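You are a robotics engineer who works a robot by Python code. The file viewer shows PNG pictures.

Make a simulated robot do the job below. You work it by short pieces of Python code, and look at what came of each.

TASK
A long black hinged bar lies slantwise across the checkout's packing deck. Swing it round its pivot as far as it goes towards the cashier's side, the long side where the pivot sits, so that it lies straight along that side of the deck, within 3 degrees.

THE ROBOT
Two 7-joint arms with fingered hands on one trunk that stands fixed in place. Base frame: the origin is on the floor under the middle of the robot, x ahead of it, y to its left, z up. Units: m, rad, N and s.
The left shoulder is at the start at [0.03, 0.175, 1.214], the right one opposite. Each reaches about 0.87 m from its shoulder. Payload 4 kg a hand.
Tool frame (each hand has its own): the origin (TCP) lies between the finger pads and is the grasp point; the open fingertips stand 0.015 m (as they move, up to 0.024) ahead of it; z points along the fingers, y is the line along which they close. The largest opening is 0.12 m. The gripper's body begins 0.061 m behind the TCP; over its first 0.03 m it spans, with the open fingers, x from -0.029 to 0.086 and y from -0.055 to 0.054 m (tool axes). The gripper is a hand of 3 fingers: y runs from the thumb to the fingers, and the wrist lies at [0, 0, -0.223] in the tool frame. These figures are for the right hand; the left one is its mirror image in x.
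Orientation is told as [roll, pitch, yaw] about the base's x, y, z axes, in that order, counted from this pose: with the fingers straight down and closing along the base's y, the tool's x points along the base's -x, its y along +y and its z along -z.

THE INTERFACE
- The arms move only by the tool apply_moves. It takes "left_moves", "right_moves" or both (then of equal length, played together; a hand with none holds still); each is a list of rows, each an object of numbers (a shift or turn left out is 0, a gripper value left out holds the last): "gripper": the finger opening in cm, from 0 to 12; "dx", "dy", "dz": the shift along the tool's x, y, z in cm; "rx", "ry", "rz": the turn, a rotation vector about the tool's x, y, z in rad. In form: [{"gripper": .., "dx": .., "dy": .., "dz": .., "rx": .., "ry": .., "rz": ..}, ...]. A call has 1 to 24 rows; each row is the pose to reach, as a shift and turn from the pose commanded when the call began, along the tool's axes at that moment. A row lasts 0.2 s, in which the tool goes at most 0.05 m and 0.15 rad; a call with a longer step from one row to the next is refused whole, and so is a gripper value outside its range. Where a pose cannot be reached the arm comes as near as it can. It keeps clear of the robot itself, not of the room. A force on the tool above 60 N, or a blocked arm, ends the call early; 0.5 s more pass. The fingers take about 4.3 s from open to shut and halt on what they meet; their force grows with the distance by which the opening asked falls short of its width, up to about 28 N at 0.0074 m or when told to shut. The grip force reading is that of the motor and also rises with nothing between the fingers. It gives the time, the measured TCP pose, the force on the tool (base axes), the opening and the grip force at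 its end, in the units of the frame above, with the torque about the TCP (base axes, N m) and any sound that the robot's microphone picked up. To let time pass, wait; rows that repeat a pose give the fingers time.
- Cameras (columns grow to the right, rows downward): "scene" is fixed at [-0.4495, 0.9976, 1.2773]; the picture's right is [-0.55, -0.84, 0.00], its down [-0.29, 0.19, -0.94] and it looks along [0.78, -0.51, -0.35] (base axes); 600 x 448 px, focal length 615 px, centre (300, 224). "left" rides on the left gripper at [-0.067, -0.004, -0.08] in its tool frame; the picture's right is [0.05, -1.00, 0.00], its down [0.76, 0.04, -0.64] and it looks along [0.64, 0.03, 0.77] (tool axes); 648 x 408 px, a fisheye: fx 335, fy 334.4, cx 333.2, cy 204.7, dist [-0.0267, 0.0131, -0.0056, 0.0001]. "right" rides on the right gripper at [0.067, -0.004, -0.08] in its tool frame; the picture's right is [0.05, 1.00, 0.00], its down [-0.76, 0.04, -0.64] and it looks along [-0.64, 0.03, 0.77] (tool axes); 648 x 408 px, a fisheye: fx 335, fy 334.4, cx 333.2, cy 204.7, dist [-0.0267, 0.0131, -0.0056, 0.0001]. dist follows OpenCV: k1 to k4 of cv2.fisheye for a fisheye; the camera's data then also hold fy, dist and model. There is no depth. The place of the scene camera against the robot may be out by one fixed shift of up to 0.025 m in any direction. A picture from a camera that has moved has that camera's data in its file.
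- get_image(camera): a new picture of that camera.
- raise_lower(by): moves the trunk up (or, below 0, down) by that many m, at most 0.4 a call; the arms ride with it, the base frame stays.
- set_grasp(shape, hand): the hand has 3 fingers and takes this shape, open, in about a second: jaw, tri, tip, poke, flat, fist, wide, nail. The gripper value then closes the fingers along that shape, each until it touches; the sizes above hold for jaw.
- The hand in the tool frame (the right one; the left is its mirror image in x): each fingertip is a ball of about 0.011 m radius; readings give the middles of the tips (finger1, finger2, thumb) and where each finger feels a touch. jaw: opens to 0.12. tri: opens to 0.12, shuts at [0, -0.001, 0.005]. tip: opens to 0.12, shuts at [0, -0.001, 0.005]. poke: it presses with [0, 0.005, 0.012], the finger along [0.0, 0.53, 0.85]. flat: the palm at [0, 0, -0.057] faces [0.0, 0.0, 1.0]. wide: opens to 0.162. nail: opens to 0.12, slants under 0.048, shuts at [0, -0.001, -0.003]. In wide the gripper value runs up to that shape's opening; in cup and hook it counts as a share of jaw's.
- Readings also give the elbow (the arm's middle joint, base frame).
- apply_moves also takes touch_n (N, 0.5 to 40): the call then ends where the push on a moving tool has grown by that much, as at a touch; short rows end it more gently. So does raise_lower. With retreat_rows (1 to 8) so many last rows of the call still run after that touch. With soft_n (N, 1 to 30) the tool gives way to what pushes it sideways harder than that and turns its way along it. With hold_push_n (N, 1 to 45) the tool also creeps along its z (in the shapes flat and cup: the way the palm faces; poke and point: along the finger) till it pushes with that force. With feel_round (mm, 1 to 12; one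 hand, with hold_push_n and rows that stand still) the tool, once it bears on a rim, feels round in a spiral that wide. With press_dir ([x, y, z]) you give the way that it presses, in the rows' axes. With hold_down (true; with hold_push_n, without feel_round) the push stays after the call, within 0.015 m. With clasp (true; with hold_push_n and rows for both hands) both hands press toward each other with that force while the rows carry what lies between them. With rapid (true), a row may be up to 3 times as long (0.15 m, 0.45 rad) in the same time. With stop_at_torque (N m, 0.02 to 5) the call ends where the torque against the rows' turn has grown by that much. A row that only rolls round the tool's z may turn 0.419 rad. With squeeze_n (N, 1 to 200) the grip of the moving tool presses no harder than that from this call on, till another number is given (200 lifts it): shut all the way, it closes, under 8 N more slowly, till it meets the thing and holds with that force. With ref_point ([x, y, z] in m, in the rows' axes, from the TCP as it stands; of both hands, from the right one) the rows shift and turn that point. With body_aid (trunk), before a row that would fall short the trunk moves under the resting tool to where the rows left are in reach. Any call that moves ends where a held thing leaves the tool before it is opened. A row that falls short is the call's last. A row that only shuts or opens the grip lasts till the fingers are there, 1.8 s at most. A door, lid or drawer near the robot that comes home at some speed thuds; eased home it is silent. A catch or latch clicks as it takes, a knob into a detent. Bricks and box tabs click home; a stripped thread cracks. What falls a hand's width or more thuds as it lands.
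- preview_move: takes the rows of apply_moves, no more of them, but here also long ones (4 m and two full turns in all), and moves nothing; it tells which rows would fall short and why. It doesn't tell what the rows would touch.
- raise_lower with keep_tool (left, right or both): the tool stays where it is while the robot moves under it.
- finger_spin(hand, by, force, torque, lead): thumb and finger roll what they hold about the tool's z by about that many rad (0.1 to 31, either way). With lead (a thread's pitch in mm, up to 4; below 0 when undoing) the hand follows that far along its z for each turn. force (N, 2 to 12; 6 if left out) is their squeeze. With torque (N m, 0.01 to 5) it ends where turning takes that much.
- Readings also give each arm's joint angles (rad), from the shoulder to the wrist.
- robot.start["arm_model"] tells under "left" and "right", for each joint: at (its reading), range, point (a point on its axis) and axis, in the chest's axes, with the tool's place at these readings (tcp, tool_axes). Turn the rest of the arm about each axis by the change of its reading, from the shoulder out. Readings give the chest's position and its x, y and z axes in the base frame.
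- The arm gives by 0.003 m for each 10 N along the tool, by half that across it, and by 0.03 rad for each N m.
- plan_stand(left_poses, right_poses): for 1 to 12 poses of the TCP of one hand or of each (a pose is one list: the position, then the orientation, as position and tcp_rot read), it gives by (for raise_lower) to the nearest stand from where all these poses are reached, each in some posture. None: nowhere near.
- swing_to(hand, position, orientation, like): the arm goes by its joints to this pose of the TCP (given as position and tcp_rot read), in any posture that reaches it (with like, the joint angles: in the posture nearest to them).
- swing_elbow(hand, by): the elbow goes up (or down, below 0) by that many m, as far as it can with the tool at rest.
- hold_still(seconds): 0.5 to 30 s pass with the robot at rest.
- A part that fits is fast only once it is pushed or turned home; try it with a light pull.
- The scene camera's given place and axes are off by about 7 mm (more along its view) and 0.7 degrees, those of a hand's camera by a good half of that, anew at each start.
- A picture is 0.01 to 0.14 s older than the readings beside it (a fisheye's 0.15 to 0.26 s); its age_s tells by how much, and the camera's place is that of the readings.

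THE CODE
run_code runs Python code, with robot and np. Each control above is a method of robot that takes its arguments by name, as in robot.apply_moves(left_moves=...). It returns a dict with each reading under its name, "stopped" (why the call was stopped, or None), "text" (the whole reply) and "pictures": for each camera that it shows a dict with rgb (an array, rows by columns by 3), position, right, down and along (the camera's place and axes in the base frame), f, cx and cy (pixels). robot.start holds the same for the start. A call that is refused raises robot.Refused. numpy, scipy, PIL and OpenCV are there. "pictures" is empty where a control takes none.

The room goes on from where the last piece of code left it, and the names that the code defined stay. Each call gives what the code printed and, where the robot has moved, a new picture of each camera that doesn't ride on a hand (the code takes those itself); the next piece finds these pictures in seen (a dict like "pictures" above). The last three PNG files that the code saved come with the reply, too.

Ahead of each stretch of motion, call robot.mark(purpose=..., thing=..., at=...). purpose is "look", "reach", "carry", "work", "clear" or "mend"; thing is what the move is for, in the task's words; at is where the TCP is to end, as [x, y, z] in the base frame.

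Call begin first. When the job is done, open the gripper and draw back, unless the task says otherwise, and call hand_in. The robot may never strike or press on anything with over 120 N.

Request:
begin()

```text
The code runs in /workdir/runs/start0.
time: 0.0
left_position: [0.3901, 0.4954, 1.1173]
left_tcp_rot: [-0.001, -0.002, 0.0]
left_force: [-0.2, 0.2, 0.0]
left_wrist_torque: [0.0, 0.01, -0.02]
left_width: 0.1198
left_gripper_force: 0.0
left_shape: jaw
left_fingertips: [[-0.0155, 0.0706, 0.0053], [0.0152, 0.0711, 0.0051], [0.0001, -0.0724, 0.0024]]
left_joint angles: [0.278, 0.356, -0.449, 1.602, -0.14, 0.997, 0.949]
left_elbow: [0.1636, 0.3308, 1.4784]
right_position: [0.4457, 0.0479, 1.1173]
right_tcp_rot: [0.001, 0.001, 0.0]
right_force: [0.2, -0.2, 0.7]
right_wrist_torque: [-0.01, 0.0, -0.02]
right_width: 0.1203
right_gripper_force: 0.1
right_shape: jaw
right_fingertips: [[0.0145, 0.0701, 0.0057], [-0.0159, 0.0695, 0.0054], [0.0003, -0.0727, 0.0034]]
right_joint angles: [-0.513, 0.698, 0.049, 1.651, -0.387, 1.019, -0.775]
right_elbow: [0.2399, -0.1425, 1.4727]
trunk travel left (down, up): [-0.276, 0.264]
chest position: [0.0012, 0.0003, 1.2135]
chest axes: [[1.0, 0.0, -0.0004], [0.0, 1.0, -0.0001], [0.0004, 0.0001, 1.0]]
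at 0 s; pictures: scene
```

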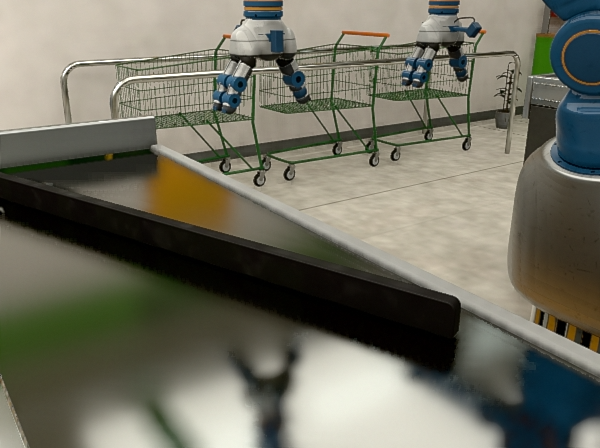

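```python
from PIL import Image
import os
print(os.getcwd())
P={}
for c in ['scene','left','right']:
    r=robot.get_image(camera=c)
    p=r['pictures'][c]; P[c]=p
    print(c,{k:v for k,v in p.items() if k!='rgb'})
    im=Image.fromarray(p['rgb']); im=im.resize((im.width*2,im.height*2),Image.LANCZOS); im.save(c+'0.png')
print(robot.start.keys()); print(robot.start['arm_model'])
```

```text
/workdir/runs/start0
scene {'position': array([-0.4495,  0.9976,  1.2773]), 'right': array([-0.5478, -0.8366,  0.    ]), 'down': array([-0.2941,  0.1925, -0.9362]), 'along': array([ 0.7832, -0.5129, -0.3515]), 'f': 615.4, 'cx': 300.0, 'cy': 224.0, 'age_s': 0.042}
left {'position': array([0.4562, 0.4922, 1.1972]), 'right': array([-5.400e-02, -9.985e-01, -9.000e-04]), 'down': array([-0.7648,  0.0408,  0.643 ]), 'along': array([-0.642 ,  0.0355, -0.7659]), 'f': 335.0, 'cx': 333.2, 'cy': 204.7, 'fy': 334.4, 'dist': array([-0.0267,  0.0131, -0.0056,  0.0001]), 'model': 'fisheye', 'age_s': 0.187}
right {'position': array([0.377 , 0.0443, 1.198 ]), 'right': array([-5.610e-02,  9.984e-01, -1.000e-04]), 'down': array([0.7638, 0.043 , 0.644 ]), 'along': array([ 0.6429,  0.036 , -0.765 ]), 'f': 335.0, 'cx': 333.2, 'cy': 204.7, 'fy': 334.4, 'dist': array([-0.0267,  0.0131, -0.0056,  0.0001]), 'model': 'fisheye', 'age_s': 0.236}
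dict_keys(['stopped', 'text', 'time', 'left_position', 'left_tcp_rot', 'left_force', 'left_wrist_torque', 'left_width', 'left_gripper_force', 'left_shape', 'left_fingertips', 'left_joint angles', 'left_elbow', 'right_position', 'right_tcp_rot', 'right_force', 'right_wrist_torque', 'right_width', 'right_gripper_force', 'right_shape', 'right_fingertips', 'right_joint angles', 'right_elbow', 'trunk travel left (down, up)', 'chest position', 'chest axes', 'pictures', 'arm_model'])
{'left': {'at': [0.27821, 0.3557, -0.44872, 1.60186, -0.13963, 0.99606, 0.94894], 'range': [[-2.25147, 2.25147], [-1.46608, 2.05949], [-2.56563, 2.56563], [0.03491, 2.56563], [-2.86234, 2.86234], [-2.00713, 2.00713], [-3.00197, 3.00197]], 'point': [[0.0296, 0.1201, -0.1501], [0.0296, 0.1749, 0.0002], [0.063, 0.216, 0.0849], [0.1659, 0.3299, 0.2638], [0.2458, 0.3933, 0.2403], [0.3883, 0.4954, 0.1268], [0.3884, 0.4955, 0.0568]], 'axis': [[-0.0003, 0.3428, 0.9394], [-0.2745, 0.9033, -0.3298], [-0.3346, -0.4112, -0.8479], [-0.6384, 0.7608, -0.1171], [-0.6825, -0.4891, 0.5432], [-0.5826, 0.8128, -0.0002], [-0.0005, -0.0001, 1.0]], 'slides': [False, False, False, False, False, False, False], 'tcp': [0.3885, 0.4955, -0.0957], 'tool_axes': [[-1.0, -0.0001, -0.0005], [-0.0001, 1.0, 0.0001], [0.0005, 0.0001, -1.0]]}, 'right': {'at': [-0.51278, 0.69883, 0.04957, 1.65038, -0.38781, 1.01875, -0.7744], 'range': [[-2.25147, 2.25147], [-1.46608, 2.05949], [-2.56563, 2.56563], [0.03491, 2.56563], [-2.86234, 2.86234], [-2.00713, 2.00713], [-3.00197, 3.00197]], 'point': [[0.0296, -0.1202, -0.1501], [0.0296, -0.1751, 0.0002], [0.0855, -0.1717, 0.0828], [0.2392, -0.1417, 0.259], [0.3197, -0.0789, 0.2359], [0.4441, 0.0482, 0.1264], [0.4441, 0.0482, 0.0564]], 'axis': [[0.0003, 0.343, -0.9394], [-0.4907, 0.8185, 0.2987],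 [0.5604, 0.0339, 0.8276], [-0.5231, 0.7891, 0.3218], [0.5956, 0.6086, -0.5242], [-0.7148, 0.6993, -0.0001], [0.0003, 0.0001, -1.0]], 'slides': [False, False, False, False, False, False, False], 'tcp': [0.4442, 0.0483, -0.0962], 'tool_axes': [[-1.0, 0.0, -0.0003], [0.0, 1.0, 0.0001], [0.0003, 0.0001, -1.0]]}}
at 0 s; pictures: scene0.png, left0.png, right0.png
```

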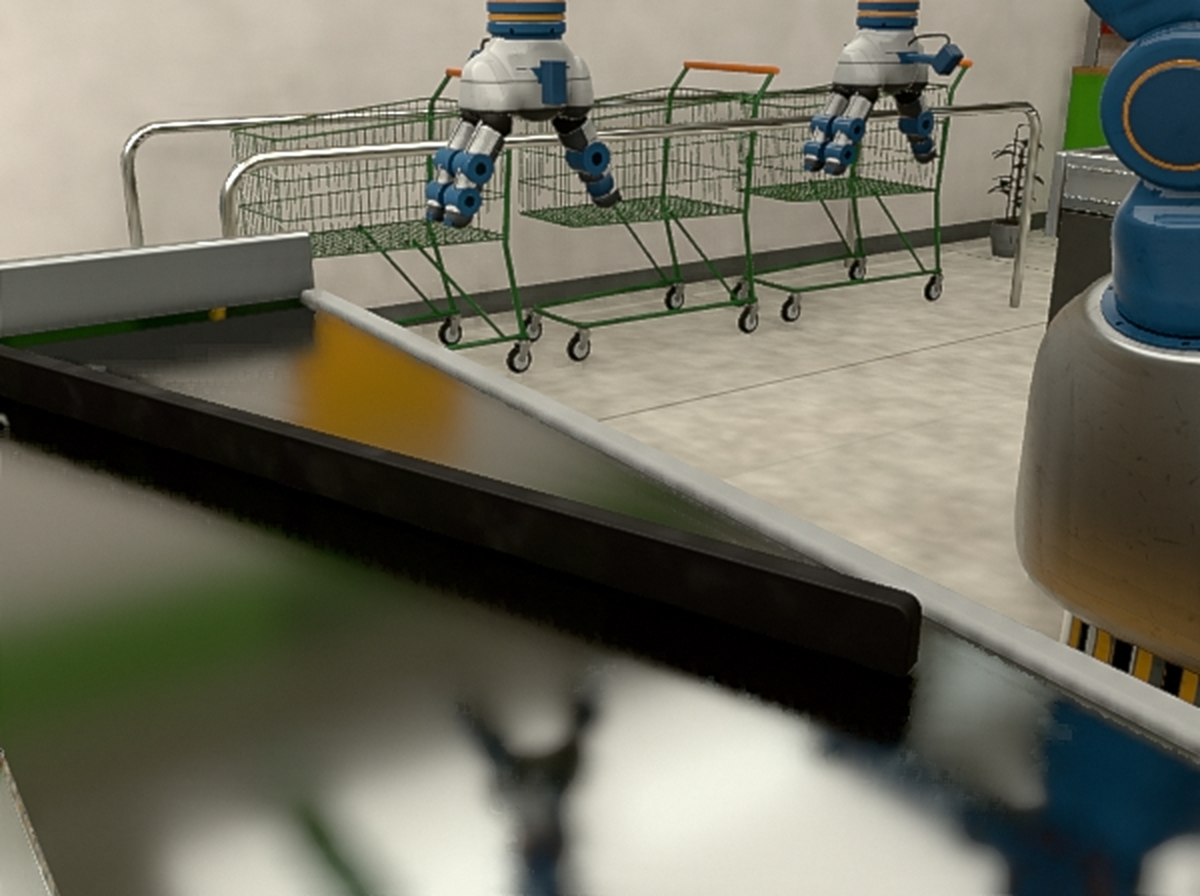

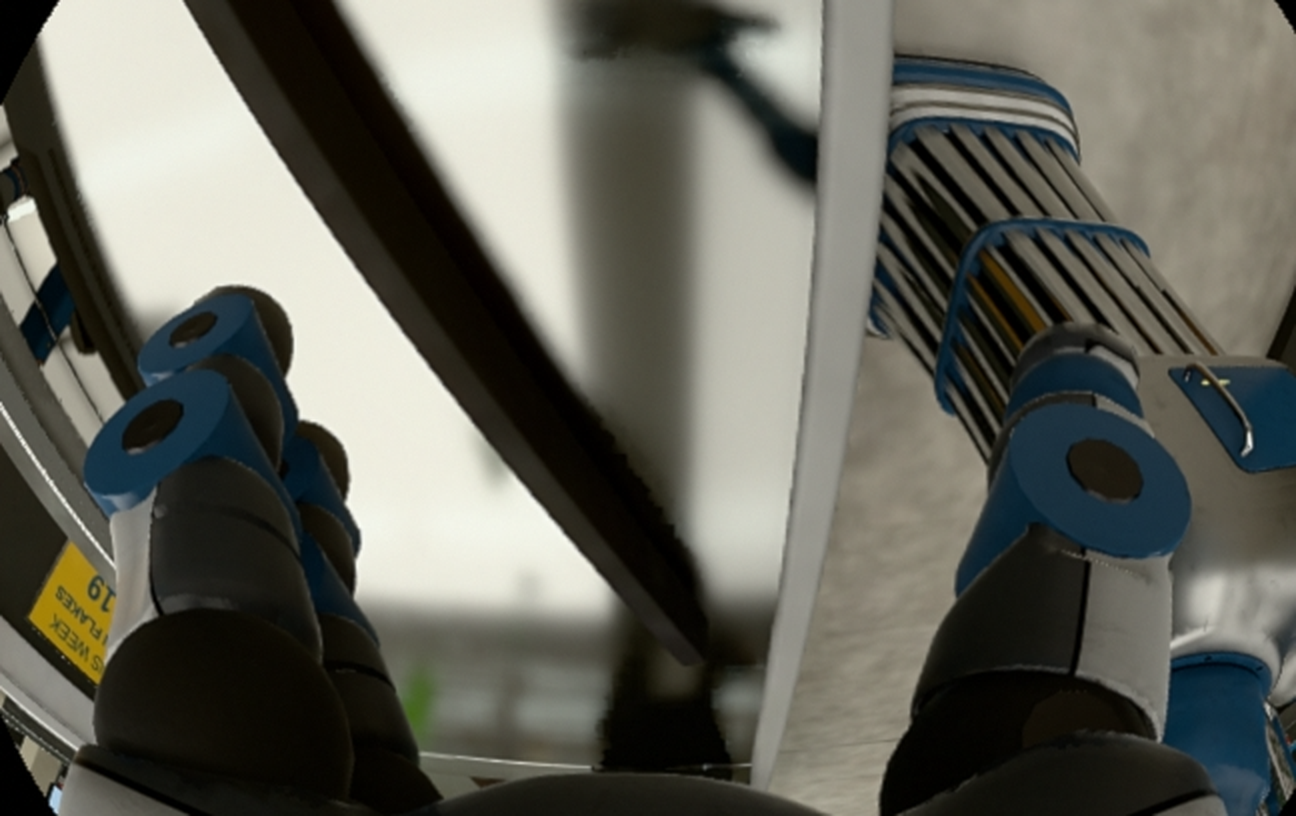

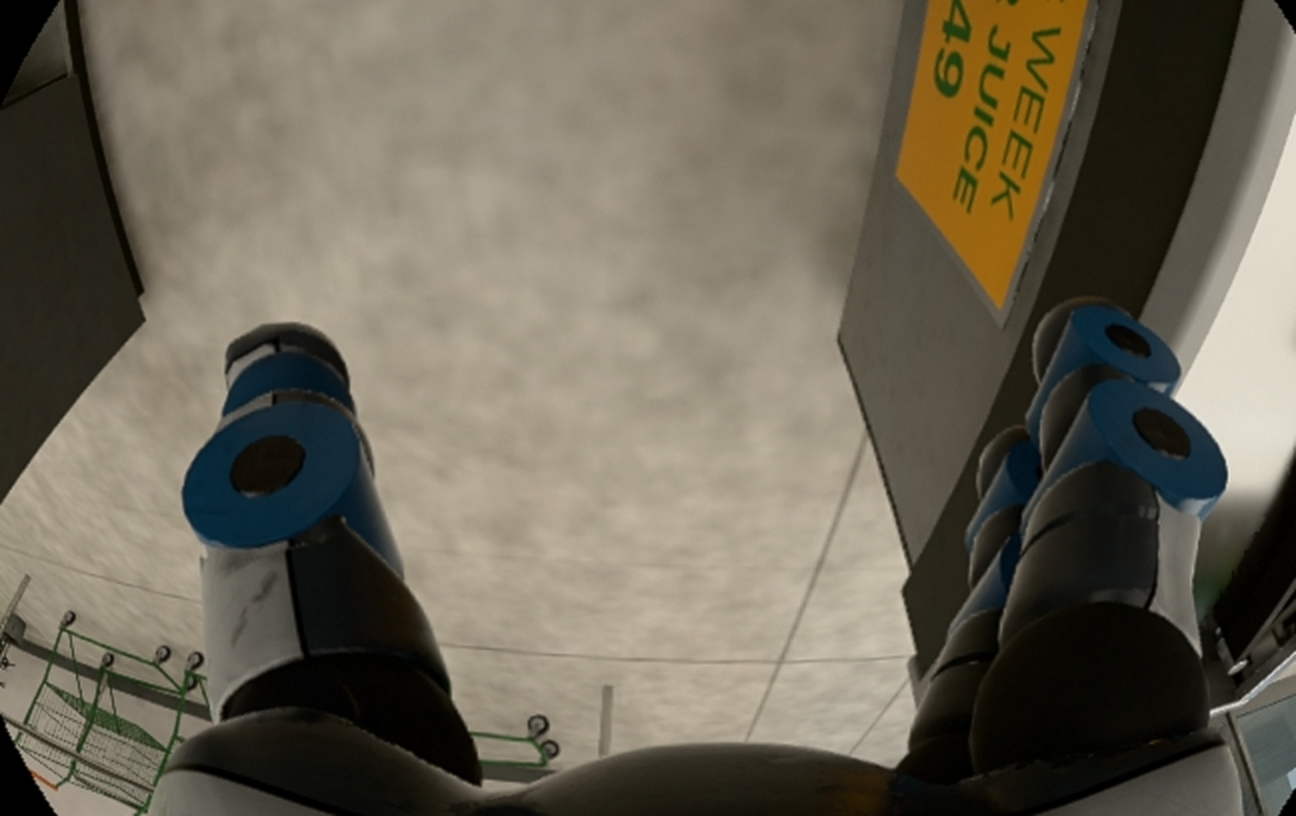

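```python
import cv2
def ray(p,u,v):
    if p.get('model')=='fisheye':
        K=np.array([[p['f'],0,p['cx']],[0,p['fy'],p['cy']],[0,0,1.]])
        x=(u-p['cx'])/p['f']; y=(v-p['cy'])/p['fy']; td=np.hypot(x,y); k=p['dist']; t=td
        for i in range(30):
            f=t*(1+k[0]*t**2+k[1]*t**4+k[2]*t**6+k[3]*t**8)-td
            df=1+3*k[0]*t**2+5*k[1]*t**4+7*k[2]*t**6+9*k[3]*t**8
            t-=f/df
        d=np.array([np.sin(t)*x/max(td,1e-9),np.sin(t)*y/max(td,1e-9),np.cos(t)])
    else:
        d=np.array([(u-p['cx'])/p['f'],(v-p['cy'])/p['f'],1.])
    w=d[0]*p['right']+d[1]*p['down']+d[2]*p['along']
    return np.array(p['position']),w/np.linalg.norm(w)
def proj(p,X):
    X=np.atleast_2d(X)-p['position']
    x=X@p['right'];y=X@p['down'];z=X@p['along']
    if p.get('model')=='fisheye':
        r=np.hypot(x,y); t=np.arctan2(r,z); k=p['dist']
        td=t*(1+k[0]*t**2+k[1]*t**4+k[2]*t**6+k[3]*t**8)
        return np.stack([p['cx']+p['f']*td*x/r,p['cy']+p['fy']*td*y/r],-1)
    return np.stack([p['cx']+p['f']*x/z,p['cy']+p['f']*y/z],-1)
def onz(p,u,v,z):
    o,d=ray(p,u,v); return o+d*(z-o[2])/d[2]
def tri(*rs):
    A=np.zeros((3,3));b=np.zeros(3)
    for o,d in rs:
        M=np.eye(3)-np.outer(d,d);A+=M;b+=M@o
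    X=np.linalg.solve(A,b)
    return X,[np.linalg.norm(np.cross(X-o,d)) for o,d in rs]
def crop(p,box,s,name,g=0.5):
    a=p['rgb'][box[1]:box[3],box[0]:box[2]].astype(float)/255
    a=(a**g*255).astype(np.uint8)
    a=cv2.resize(a,None,fx=s,fy=s,interpolation=cv2.INTER_CUBIC)
    Image.fromarray(a).save(name)
crop(P['scene'],(380,250,500,370),8,'a.png')
crop(P['left'],(280,240,400,360),8,'b.png')
crop(P['right'],(548,220,648,400),6,'c.png')
```

```text
at 0 s; pictures: a.png, b.png, c.png
```

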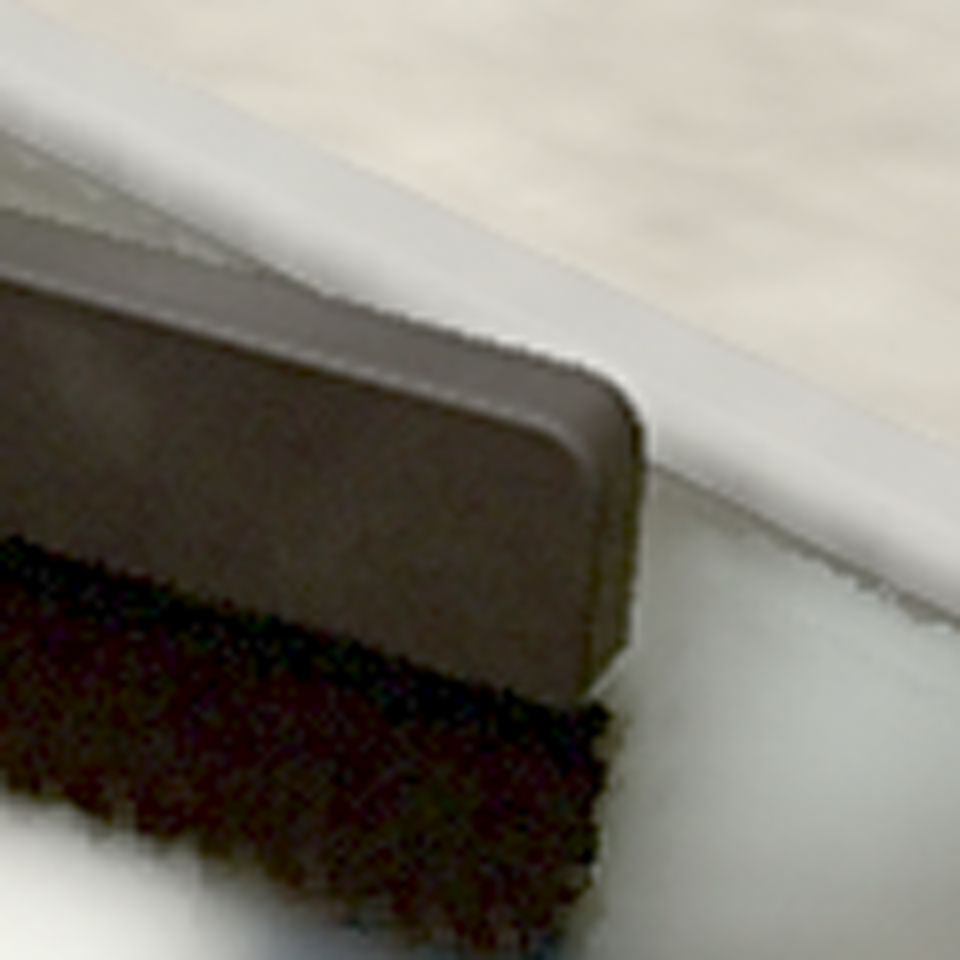

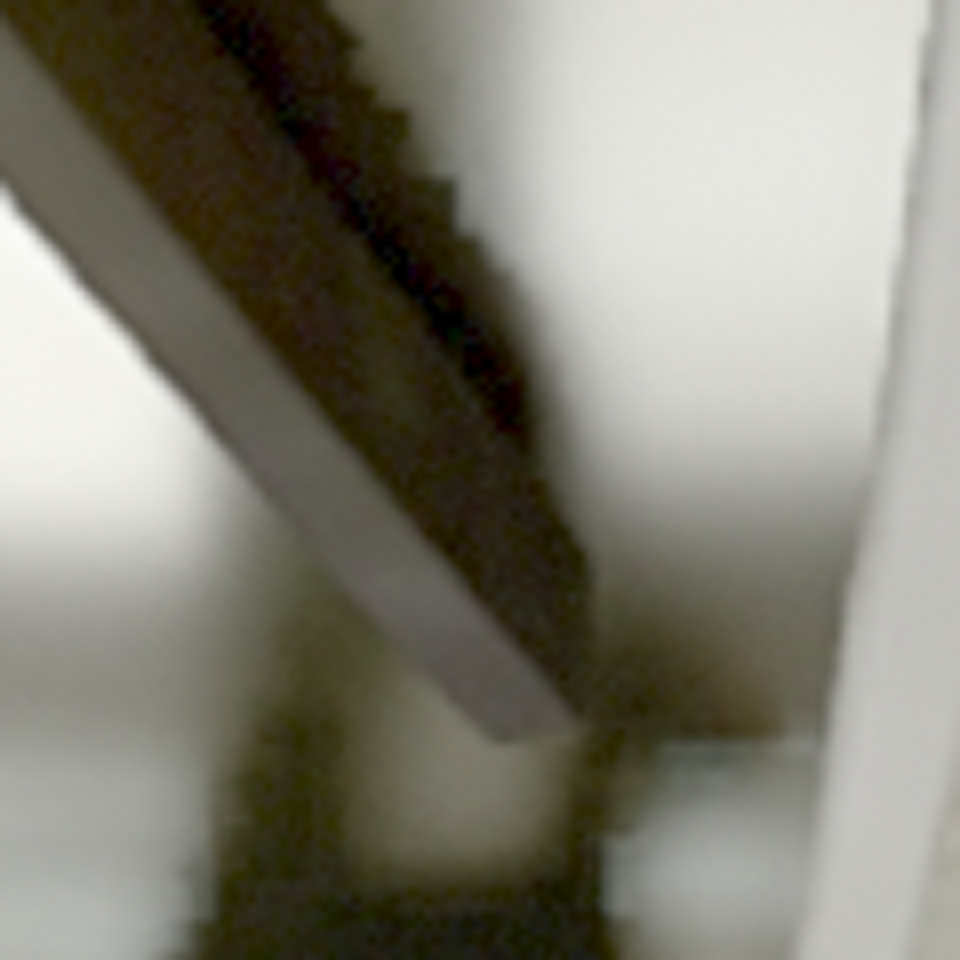

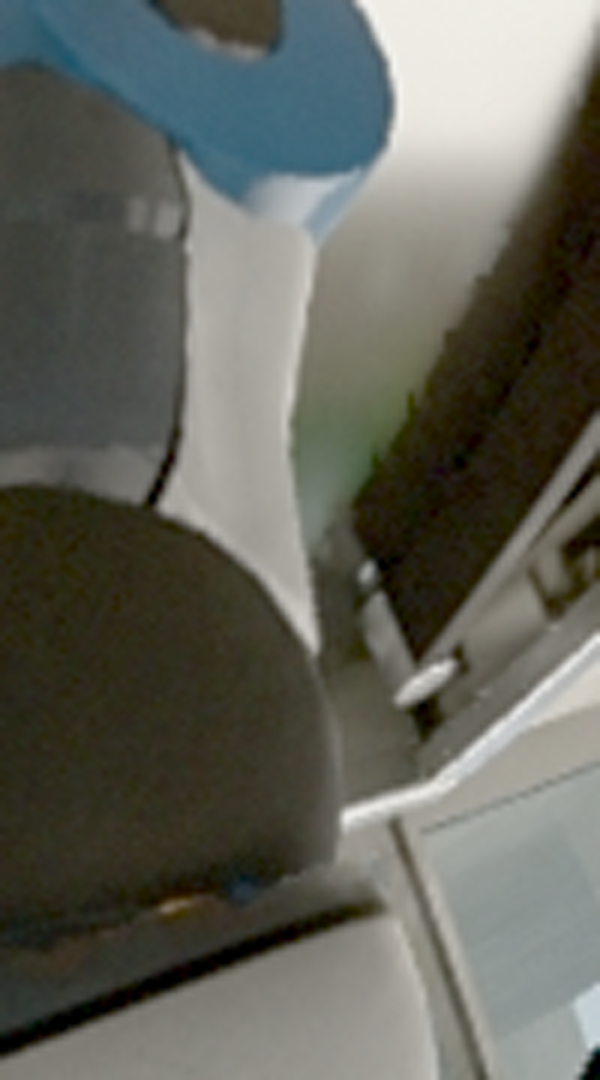

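```python
S,L,R=P['scene'],P['left'],P['right']
# top of the end, both edges
e1=tri(ray(S,380+545/8,250+425/8),ray(L,280+497/8,240+742/8)); print(e1)
e2=tri(ray(S,380+603/8,250+377/8),ray(L,280+582/8,240+727/8)); print(e2)
e3=tri(ray(S,380+630/8,250+645/8),ray(L,280+595/8,240+570/8)); print('bottom',e3)
for z in [0.9,0.92,0.94,0.96]:
    print(z,'piv',onz(R,548+428/6,220+680/6,z), onz(L,92,0,z),onz(L,280,240+182/8,z),onz(L,280+497/8,240+742/8,z), onz(S,0,172,z),onz(S,380,250+207/8,z))
crop(S,(0,0,600,448),2,'a.png');crop(L,(0,0,648,408),2,'b.png');crop(S,(0,100,200,260),6,'c.png')
```

```text
(array([-0.0153571 ,  0.50627939,  0.94446802]), [np.float64(0.0030988412809734383), np.float64(0.0030988412809737197)])
(array([-0.0099537 ,  0.48930963,  0.94486298]), [np.float64(0.0027217211869128245), np.float64(0.002721721186912775)])
bottom (array([-0.01780926,  0.48584375,  0.90296982]), [np.float64(0.003315742748262586), np.float64(0.003315742748262654)])
0.9 piv [1.14578224 1.06411767 0.9       ] [0.48412036 0.72978944 0.9       ] [0.10571715 0.58545079 0.9       ] [-0.10373472  0.50624416  0.9       ] [1.03964932 0.8295372  0.9       ] [0.1528913  0.46688603 0.9       ]
0.92 piv [1.09418611 0.99567353 0.92      ] [0.48224147 0.71380091 0.92      ] [0.12930281 0.5791755  0.92      ] [-0.06605406  0.50529906  0.92      ] [0.96071217 0.83844591 0.92      ] [0.12095961 0.49501823 0.92      ]
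0.94 piv [1.04258999 0.92722939 0.94      ] [0.48036257 0.69781239 0.94      ] [0.15288846 0.57290021 0.94      ] [-0.02837339  0.50435396  0.94      ] [0.88177502 0.84735462 0.94      ] [0.08902792 0.52315043 0.94      ]
0.96 piv [0.99099387 0.85878525 0.96      ] [0.47848368 0.68182387 0.96      ] [0.17647412 0.56662492 0.96      ] [0.00930728 0.50340886 0.96      ] [0.80283787 0.85626332 0.96      ] [0.05709623 0.55128263 0.96      ]
at 0 s; pictures: a.png, b.png, c.png
```

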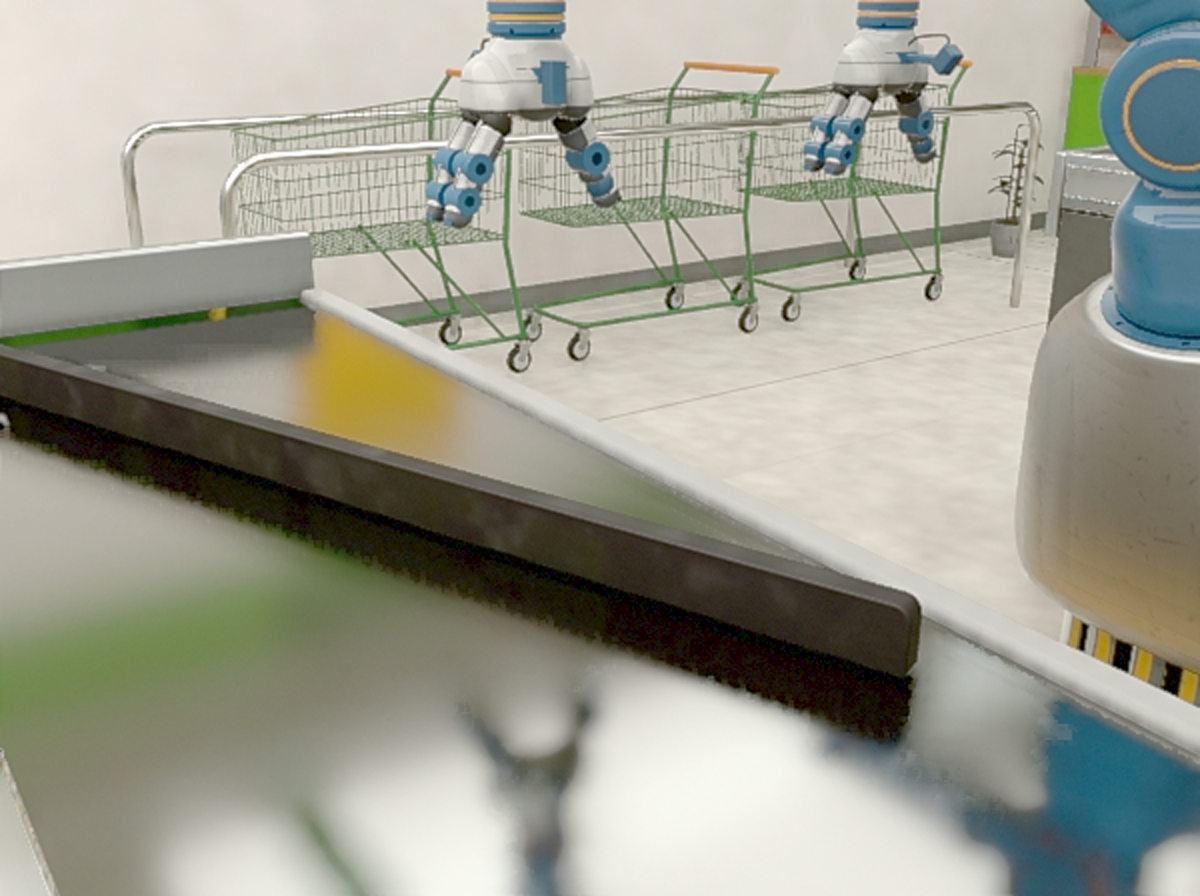

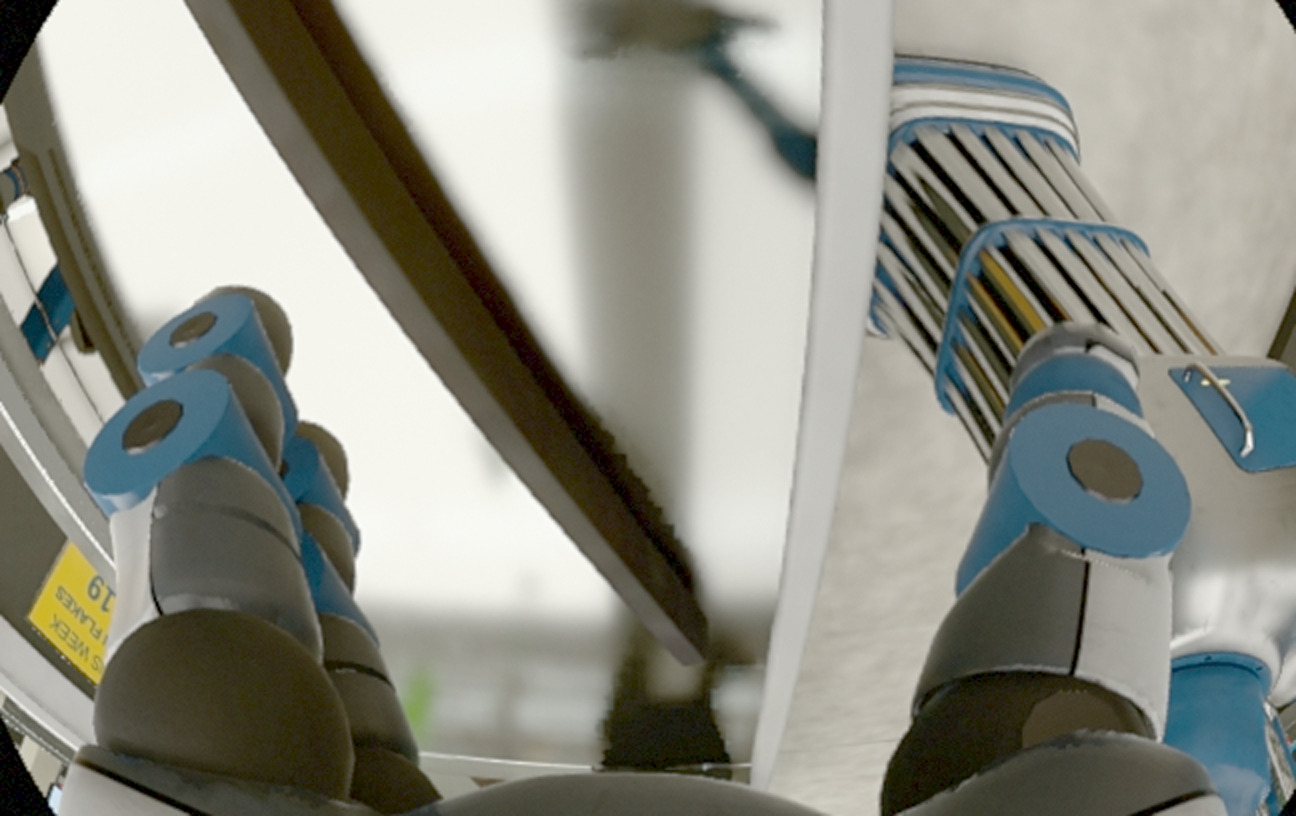

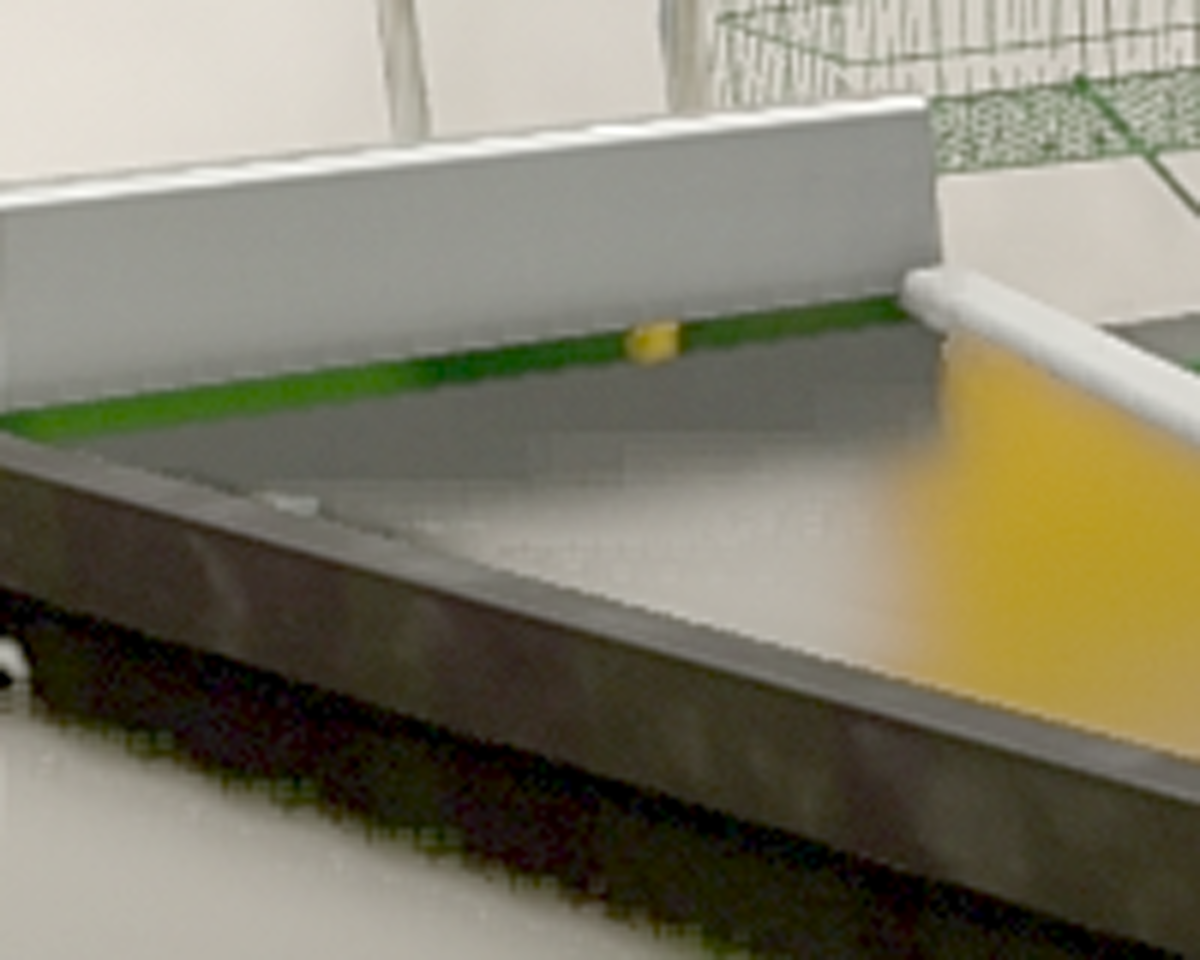

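```python
def topview(p,z,xr=(-0.5,1.3),yr=(0.2,1.3),s=600,g=0.55):
    xs=np.arange(xr[0],xr[1],1/s); ys=np.arange(yr[1],yr[0],-1/s)
    X,Y=np.meshgrid(xs,ys); W=np.stack([X.ravel(),Y.ravel(),np.full(X.size,z)],-1)
    uv=proj(p,W).astype(np.float32)
    if p.get('model')!='fisheye':
        uv[((W-p['position'])@p['along'])<0.01]=-10
    uv=uv.reshape(X.shape+(2,))
    im=cv2.remap(p['rgb'],uv[...,0]-0.5,uv[...,1]-0.5,cv2.INTER_CUBIC)
    im=((im/255.)**g*255).astype(np.uint8).copy()
    for x in np.arange(np.ceil(xr[0]*10)/10,xr[1],0.1):
        u=int(round((x-xr[0])*s)); cv2.putText(im,'%.1f'%x,(u-10,12),0,0.4,(255,0,0),1)
        for y in np.arange(np.ceil(yr[0]*10)/10,yr[1],0.1):
            v=int(round((yr[1]-y)*s)); cv2.drawMarker(im,(u,v),(255,0,0),cv2.MARKER_CROSS,5)
            cv2.putText(im,'%.1f'%y,(2,v),0,0.4,(255,0,0),1)
    return im
for p,n in [(S,'a'),(L,'b'),(R,'c')]:
    Image.fromarray(topview(p,0.945)).save(n+'.png')
```

```text
at 0 s; pictures: a.png, b.png, c.png
```

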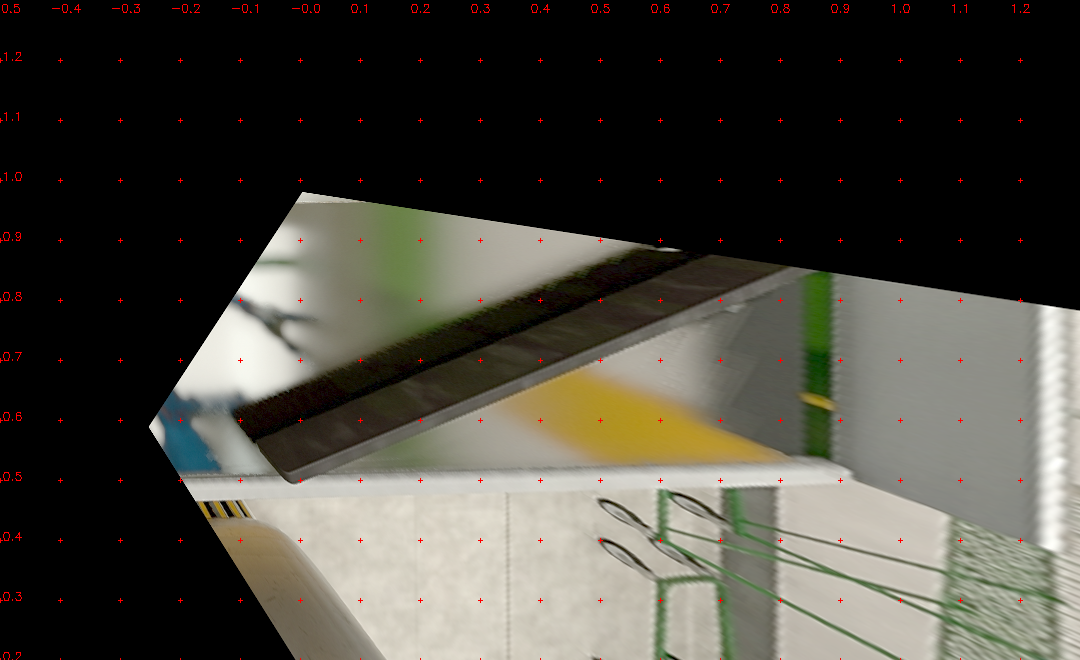

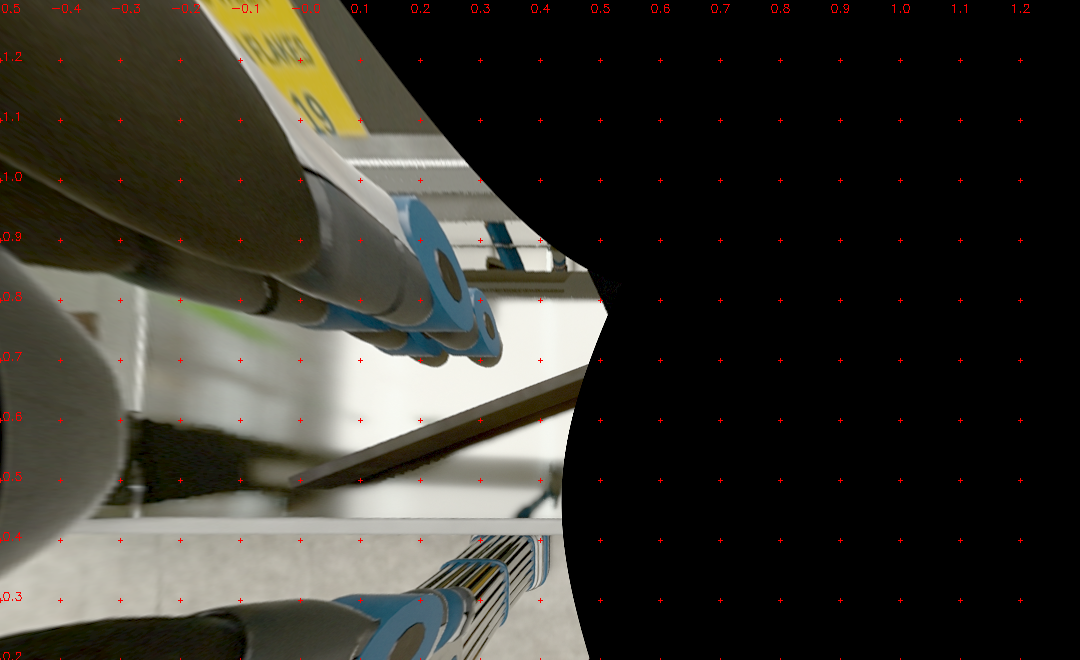

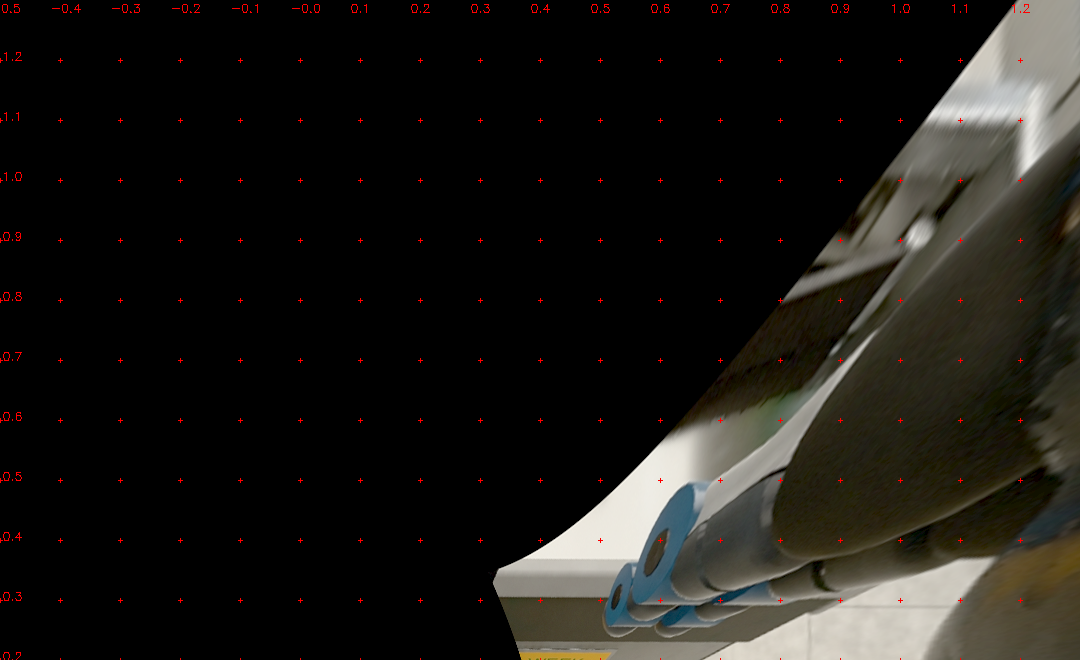

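```python
crop(L,(0,0,130,400),3,'a.png',0.6);crop(R,(560,260,648,408),8,'b.png',0.6);crop(S,(0,340,120,448),8,'c.png',0.8)
```

```text
at 0 s; pictures: a.png, b.png, c.png
```

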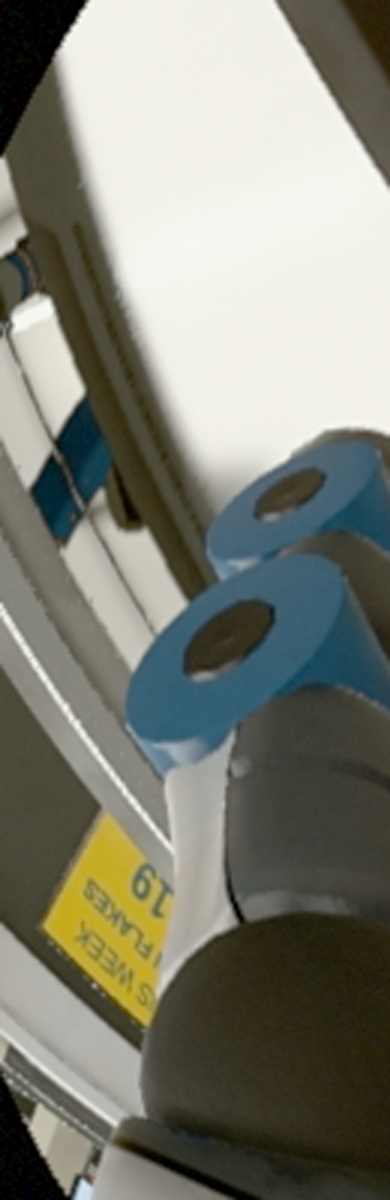

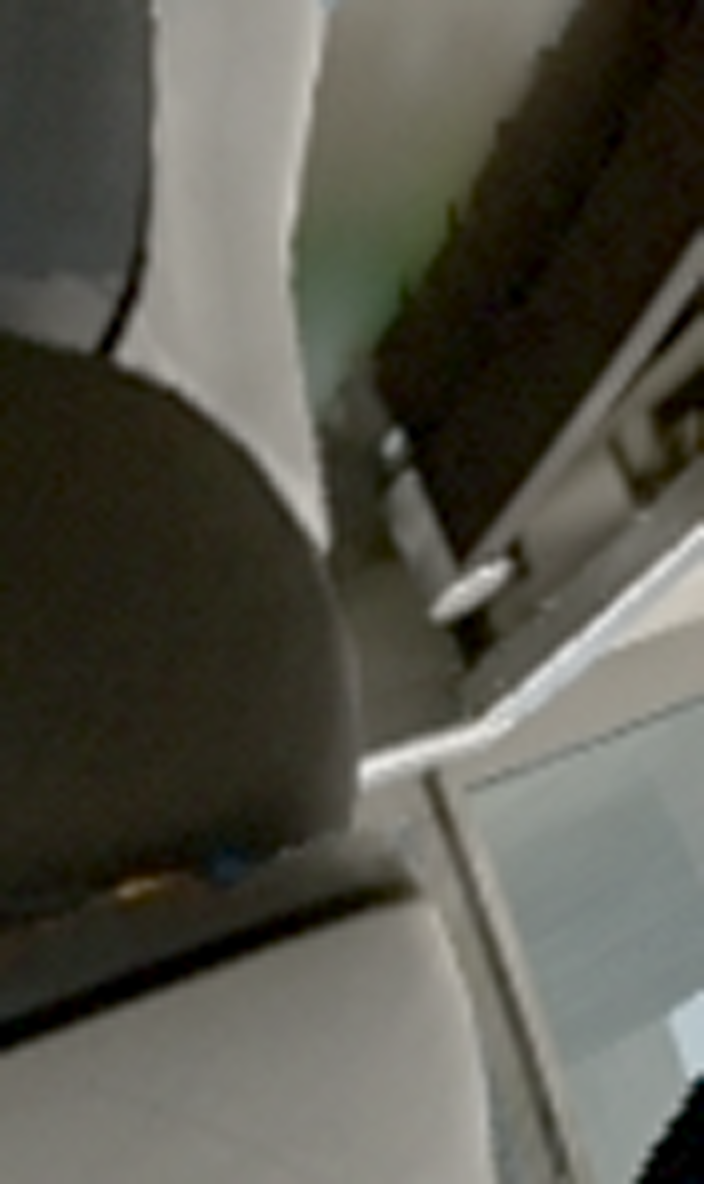

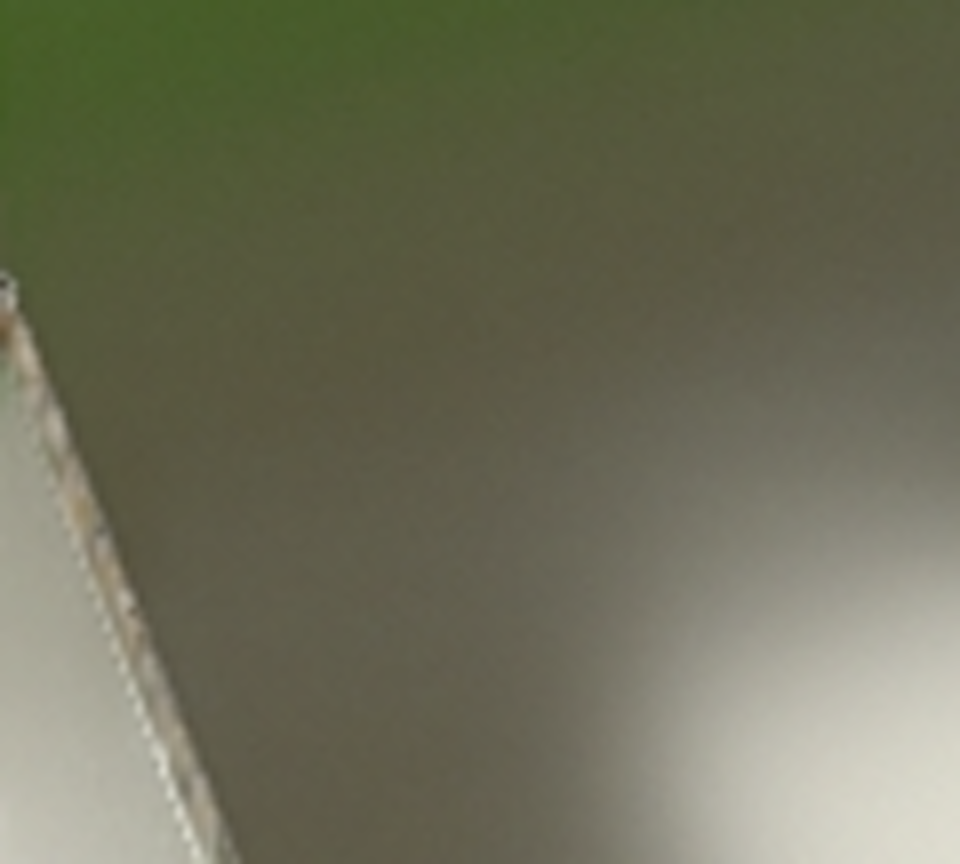

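```python
from scipy.spatial.transform import Rotation as Ro, Slerp
R0=np.diag([-1.,1,-1])
def Rm(rpy): return Ro.from_euler('xyz',rpy).as_matrix()@R0
st=robot.start
im=cv2.resize(S['rgb'],None,fx=4,fy=4,interpolation=cv2.INTER_CUBIC)
for h in ['left','right']:
    T=np.array(st[h+'_position'])+np.array(st[h+'_fingertips'])@Rm(st[h+'_tcp_rot']).T
    for X,uv in zip(T,proj(S,T)):
        cv2.circle(im,tuple(int(v) for v in uv*4),int(4*615*0.011/((X-S['position'])@S['along'])),(255,0,0),1)
Image.fromarray(im[100:560,780:1980]).save('a.png')
def rows_from(p0,Rr0,poses,grips=None):
    out=[]
    for i,(p,Rr) in enumerate(poses):
        d=Rr0.T@(np.array(p)-p0)*100; rv=Ro.from_matrix(Rr0.T@Rr).as_rotvec()
        r=dict(dx=d[0],dy=d[1],dz=d[2],rx=rv[0],ry=rv[1],rz=rv[2])
        if grips is not None: r['gripper']=grips[i]
        out.append({k:float(v) for k,v in r.items()})
    return out
piv=np.array([1.01,0.885]); tilt=np.radians(35); rad=0.82
def pose(a,off,z):
    u=np.array([np.cos(a),np.sin(a)]); n=np.array([-np.sin(a),np.cos(a)])
    xy=piv-rad*u-off*n
    return np.array([xy[0],xy[1],z]),Rm([tilt,0,a])
p0=np.array(st['left_position']);Rr0=Rm(st['left_tcp_rot'])
a0=np.radians(21)
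ps=[pose(a0,0.075,0.98),pose(a0,0.05,0.928)]+[pose(np.radians(a),0.032,0.928) for a in [21,15,10,5,0,-3]]
for p in ps: print(p[0].round(3))
print(robot.preview_move(left_moves=rows_from(p0,Rr0,ps))['text'])
```

```text
[0.271 0.521 0.98 ]
[0.262 0.544 0.928]
[0.256 0.561 0.928]
[0.226 0.642 0.928]
[0.208 0.711 0.928]
[0.196 0.782 0.928]
[0.19  0.853 0.928]
[0.189 0.896 0.928]
every row is in reach
left fingertips at the last pose, as now bent (base frame): [[0.206, 0.956, 0.967], [0.176, 0.958, 0.967], [0.185, 0.839, 0.886]]
at 0 s; pictures: scene, a.png
```

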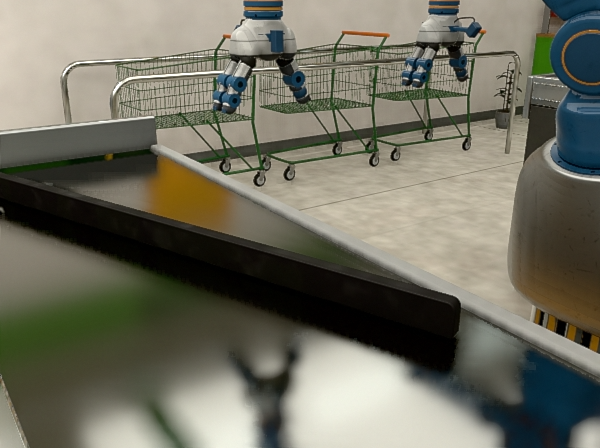

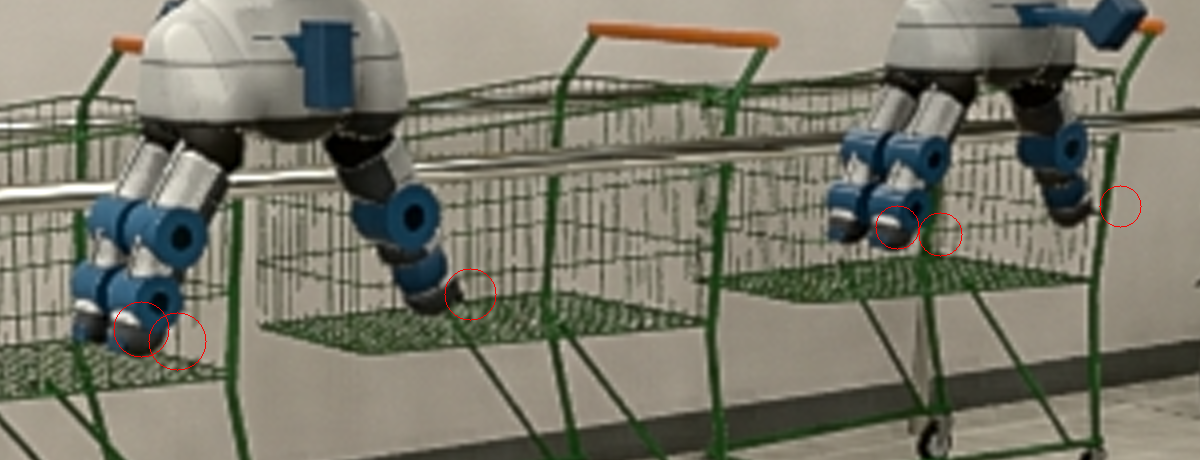

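```python
def show(r,h='left'):
    print('stopped',r['stopped'],'t',r['time'],r[h+'_position'],r[h+'_tcp_rot'],'F',r[h+'_force'],'w',r[h+'_width'],r[h+'_fingertips'])
def interp(pa,Ra,pb,Rb,n,ease=True):
    sl=Slerp([0,1],Ro.from_matrix([Ra,Rb])); out=[]
    for i in range(1,n+1):
        t=i/n
        if ease: t=t*t*(3-2*t)
        out.append((pa+(pb-pa)*t,sl(t).as_matrix()))
    return out
p1,R1=pose(a0,0.075,0.98)
robot.mark(purpose='reach',thing='long black hinged bar',at=[float(v) for v in p1])
n=18
r=robot.apply_moves(left_moves=rows_from(p0,Rr0,interp(p0,Rr0,p1,R1,n),[max(0,12-12*(i+1)/(n-1)) for i in range(n)]))
show(r); print(r['text'])
L1=robot.get_image(camera='left')['pictures']['left']
crop(L1,(0,0,648,408),2,'a.png',0.6)
Image.fromarray(topview(L1,0.94)).save('b.png')
```

```text
stopped None t 4.1 [0.2708, 0.5214, 0.9817] [0.608, -0.002, 0.369] F [0.0, -0.7, -0.4] w 0.0 [[-0.0158, 0.0085, 0.0066], [0.0149, 0.0082, 0.0072], [-0.0005, -0.0097, 0.003]]
time: 4.1
left_position: [0.2708, 0.5214, 0.9817]
left_tcp_rot: [0.608, -0.002, 0.369]
left_force: [0.0, -0.7, -0.4]
left_wrist_torque: [0.02, 0.05, 0.01]
left_width: 0.0
left_gripper_force: 19.7
left_shape: jaw
left_fingertips: [[-0.0158, 0.0085, 0.0066], [0.0149, 0.0082, 0.0072], [-0.0005, -0.0097, 0.003]]
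left_joint angles: [-0.195, 0.836, -1.126, 2.147, -0.73, 0.199, 2.075]
left_elbow: [0.2916, 0.2301, 1.4197]
right_position: [0.4461, 0.048, 1.117]
right_tcp_rot: [0.001, 0.001, 0.0]
right_force: [0.3, -0.1, 0.6]
right_wrist_torque: [-0.03, -0.03, 0.0]
right_width: 0.1203
right_gripper_force: 0.0
right_shape: jaw
right_fingertips: [[0.0145, 0.0701, 0.0057], [-0.0159, 0.0695, 0.0054], [0.0003, -0.0727, 0.0034]]
right_joint angles: [-0.511, 0.7, 0.049, 1.649, -0.387, 1.019, -0.775]
right_elbow: [0.2402, -0.1405, 1.4724]
left joints allow a turn about the tool's z of: [5.585, -2.793]
trunk travel left (down, up): [-0.276, 0.264]
chest position: [0.0012, 0.0003, 1.2135]
chest axes: [[1.0, 0.0, -0.0003], [0.0, 1.0, -0.0001], [0.0003, 0.0001, 1.0]]
at 4 s; pictures: scene, a.png, b.png
```

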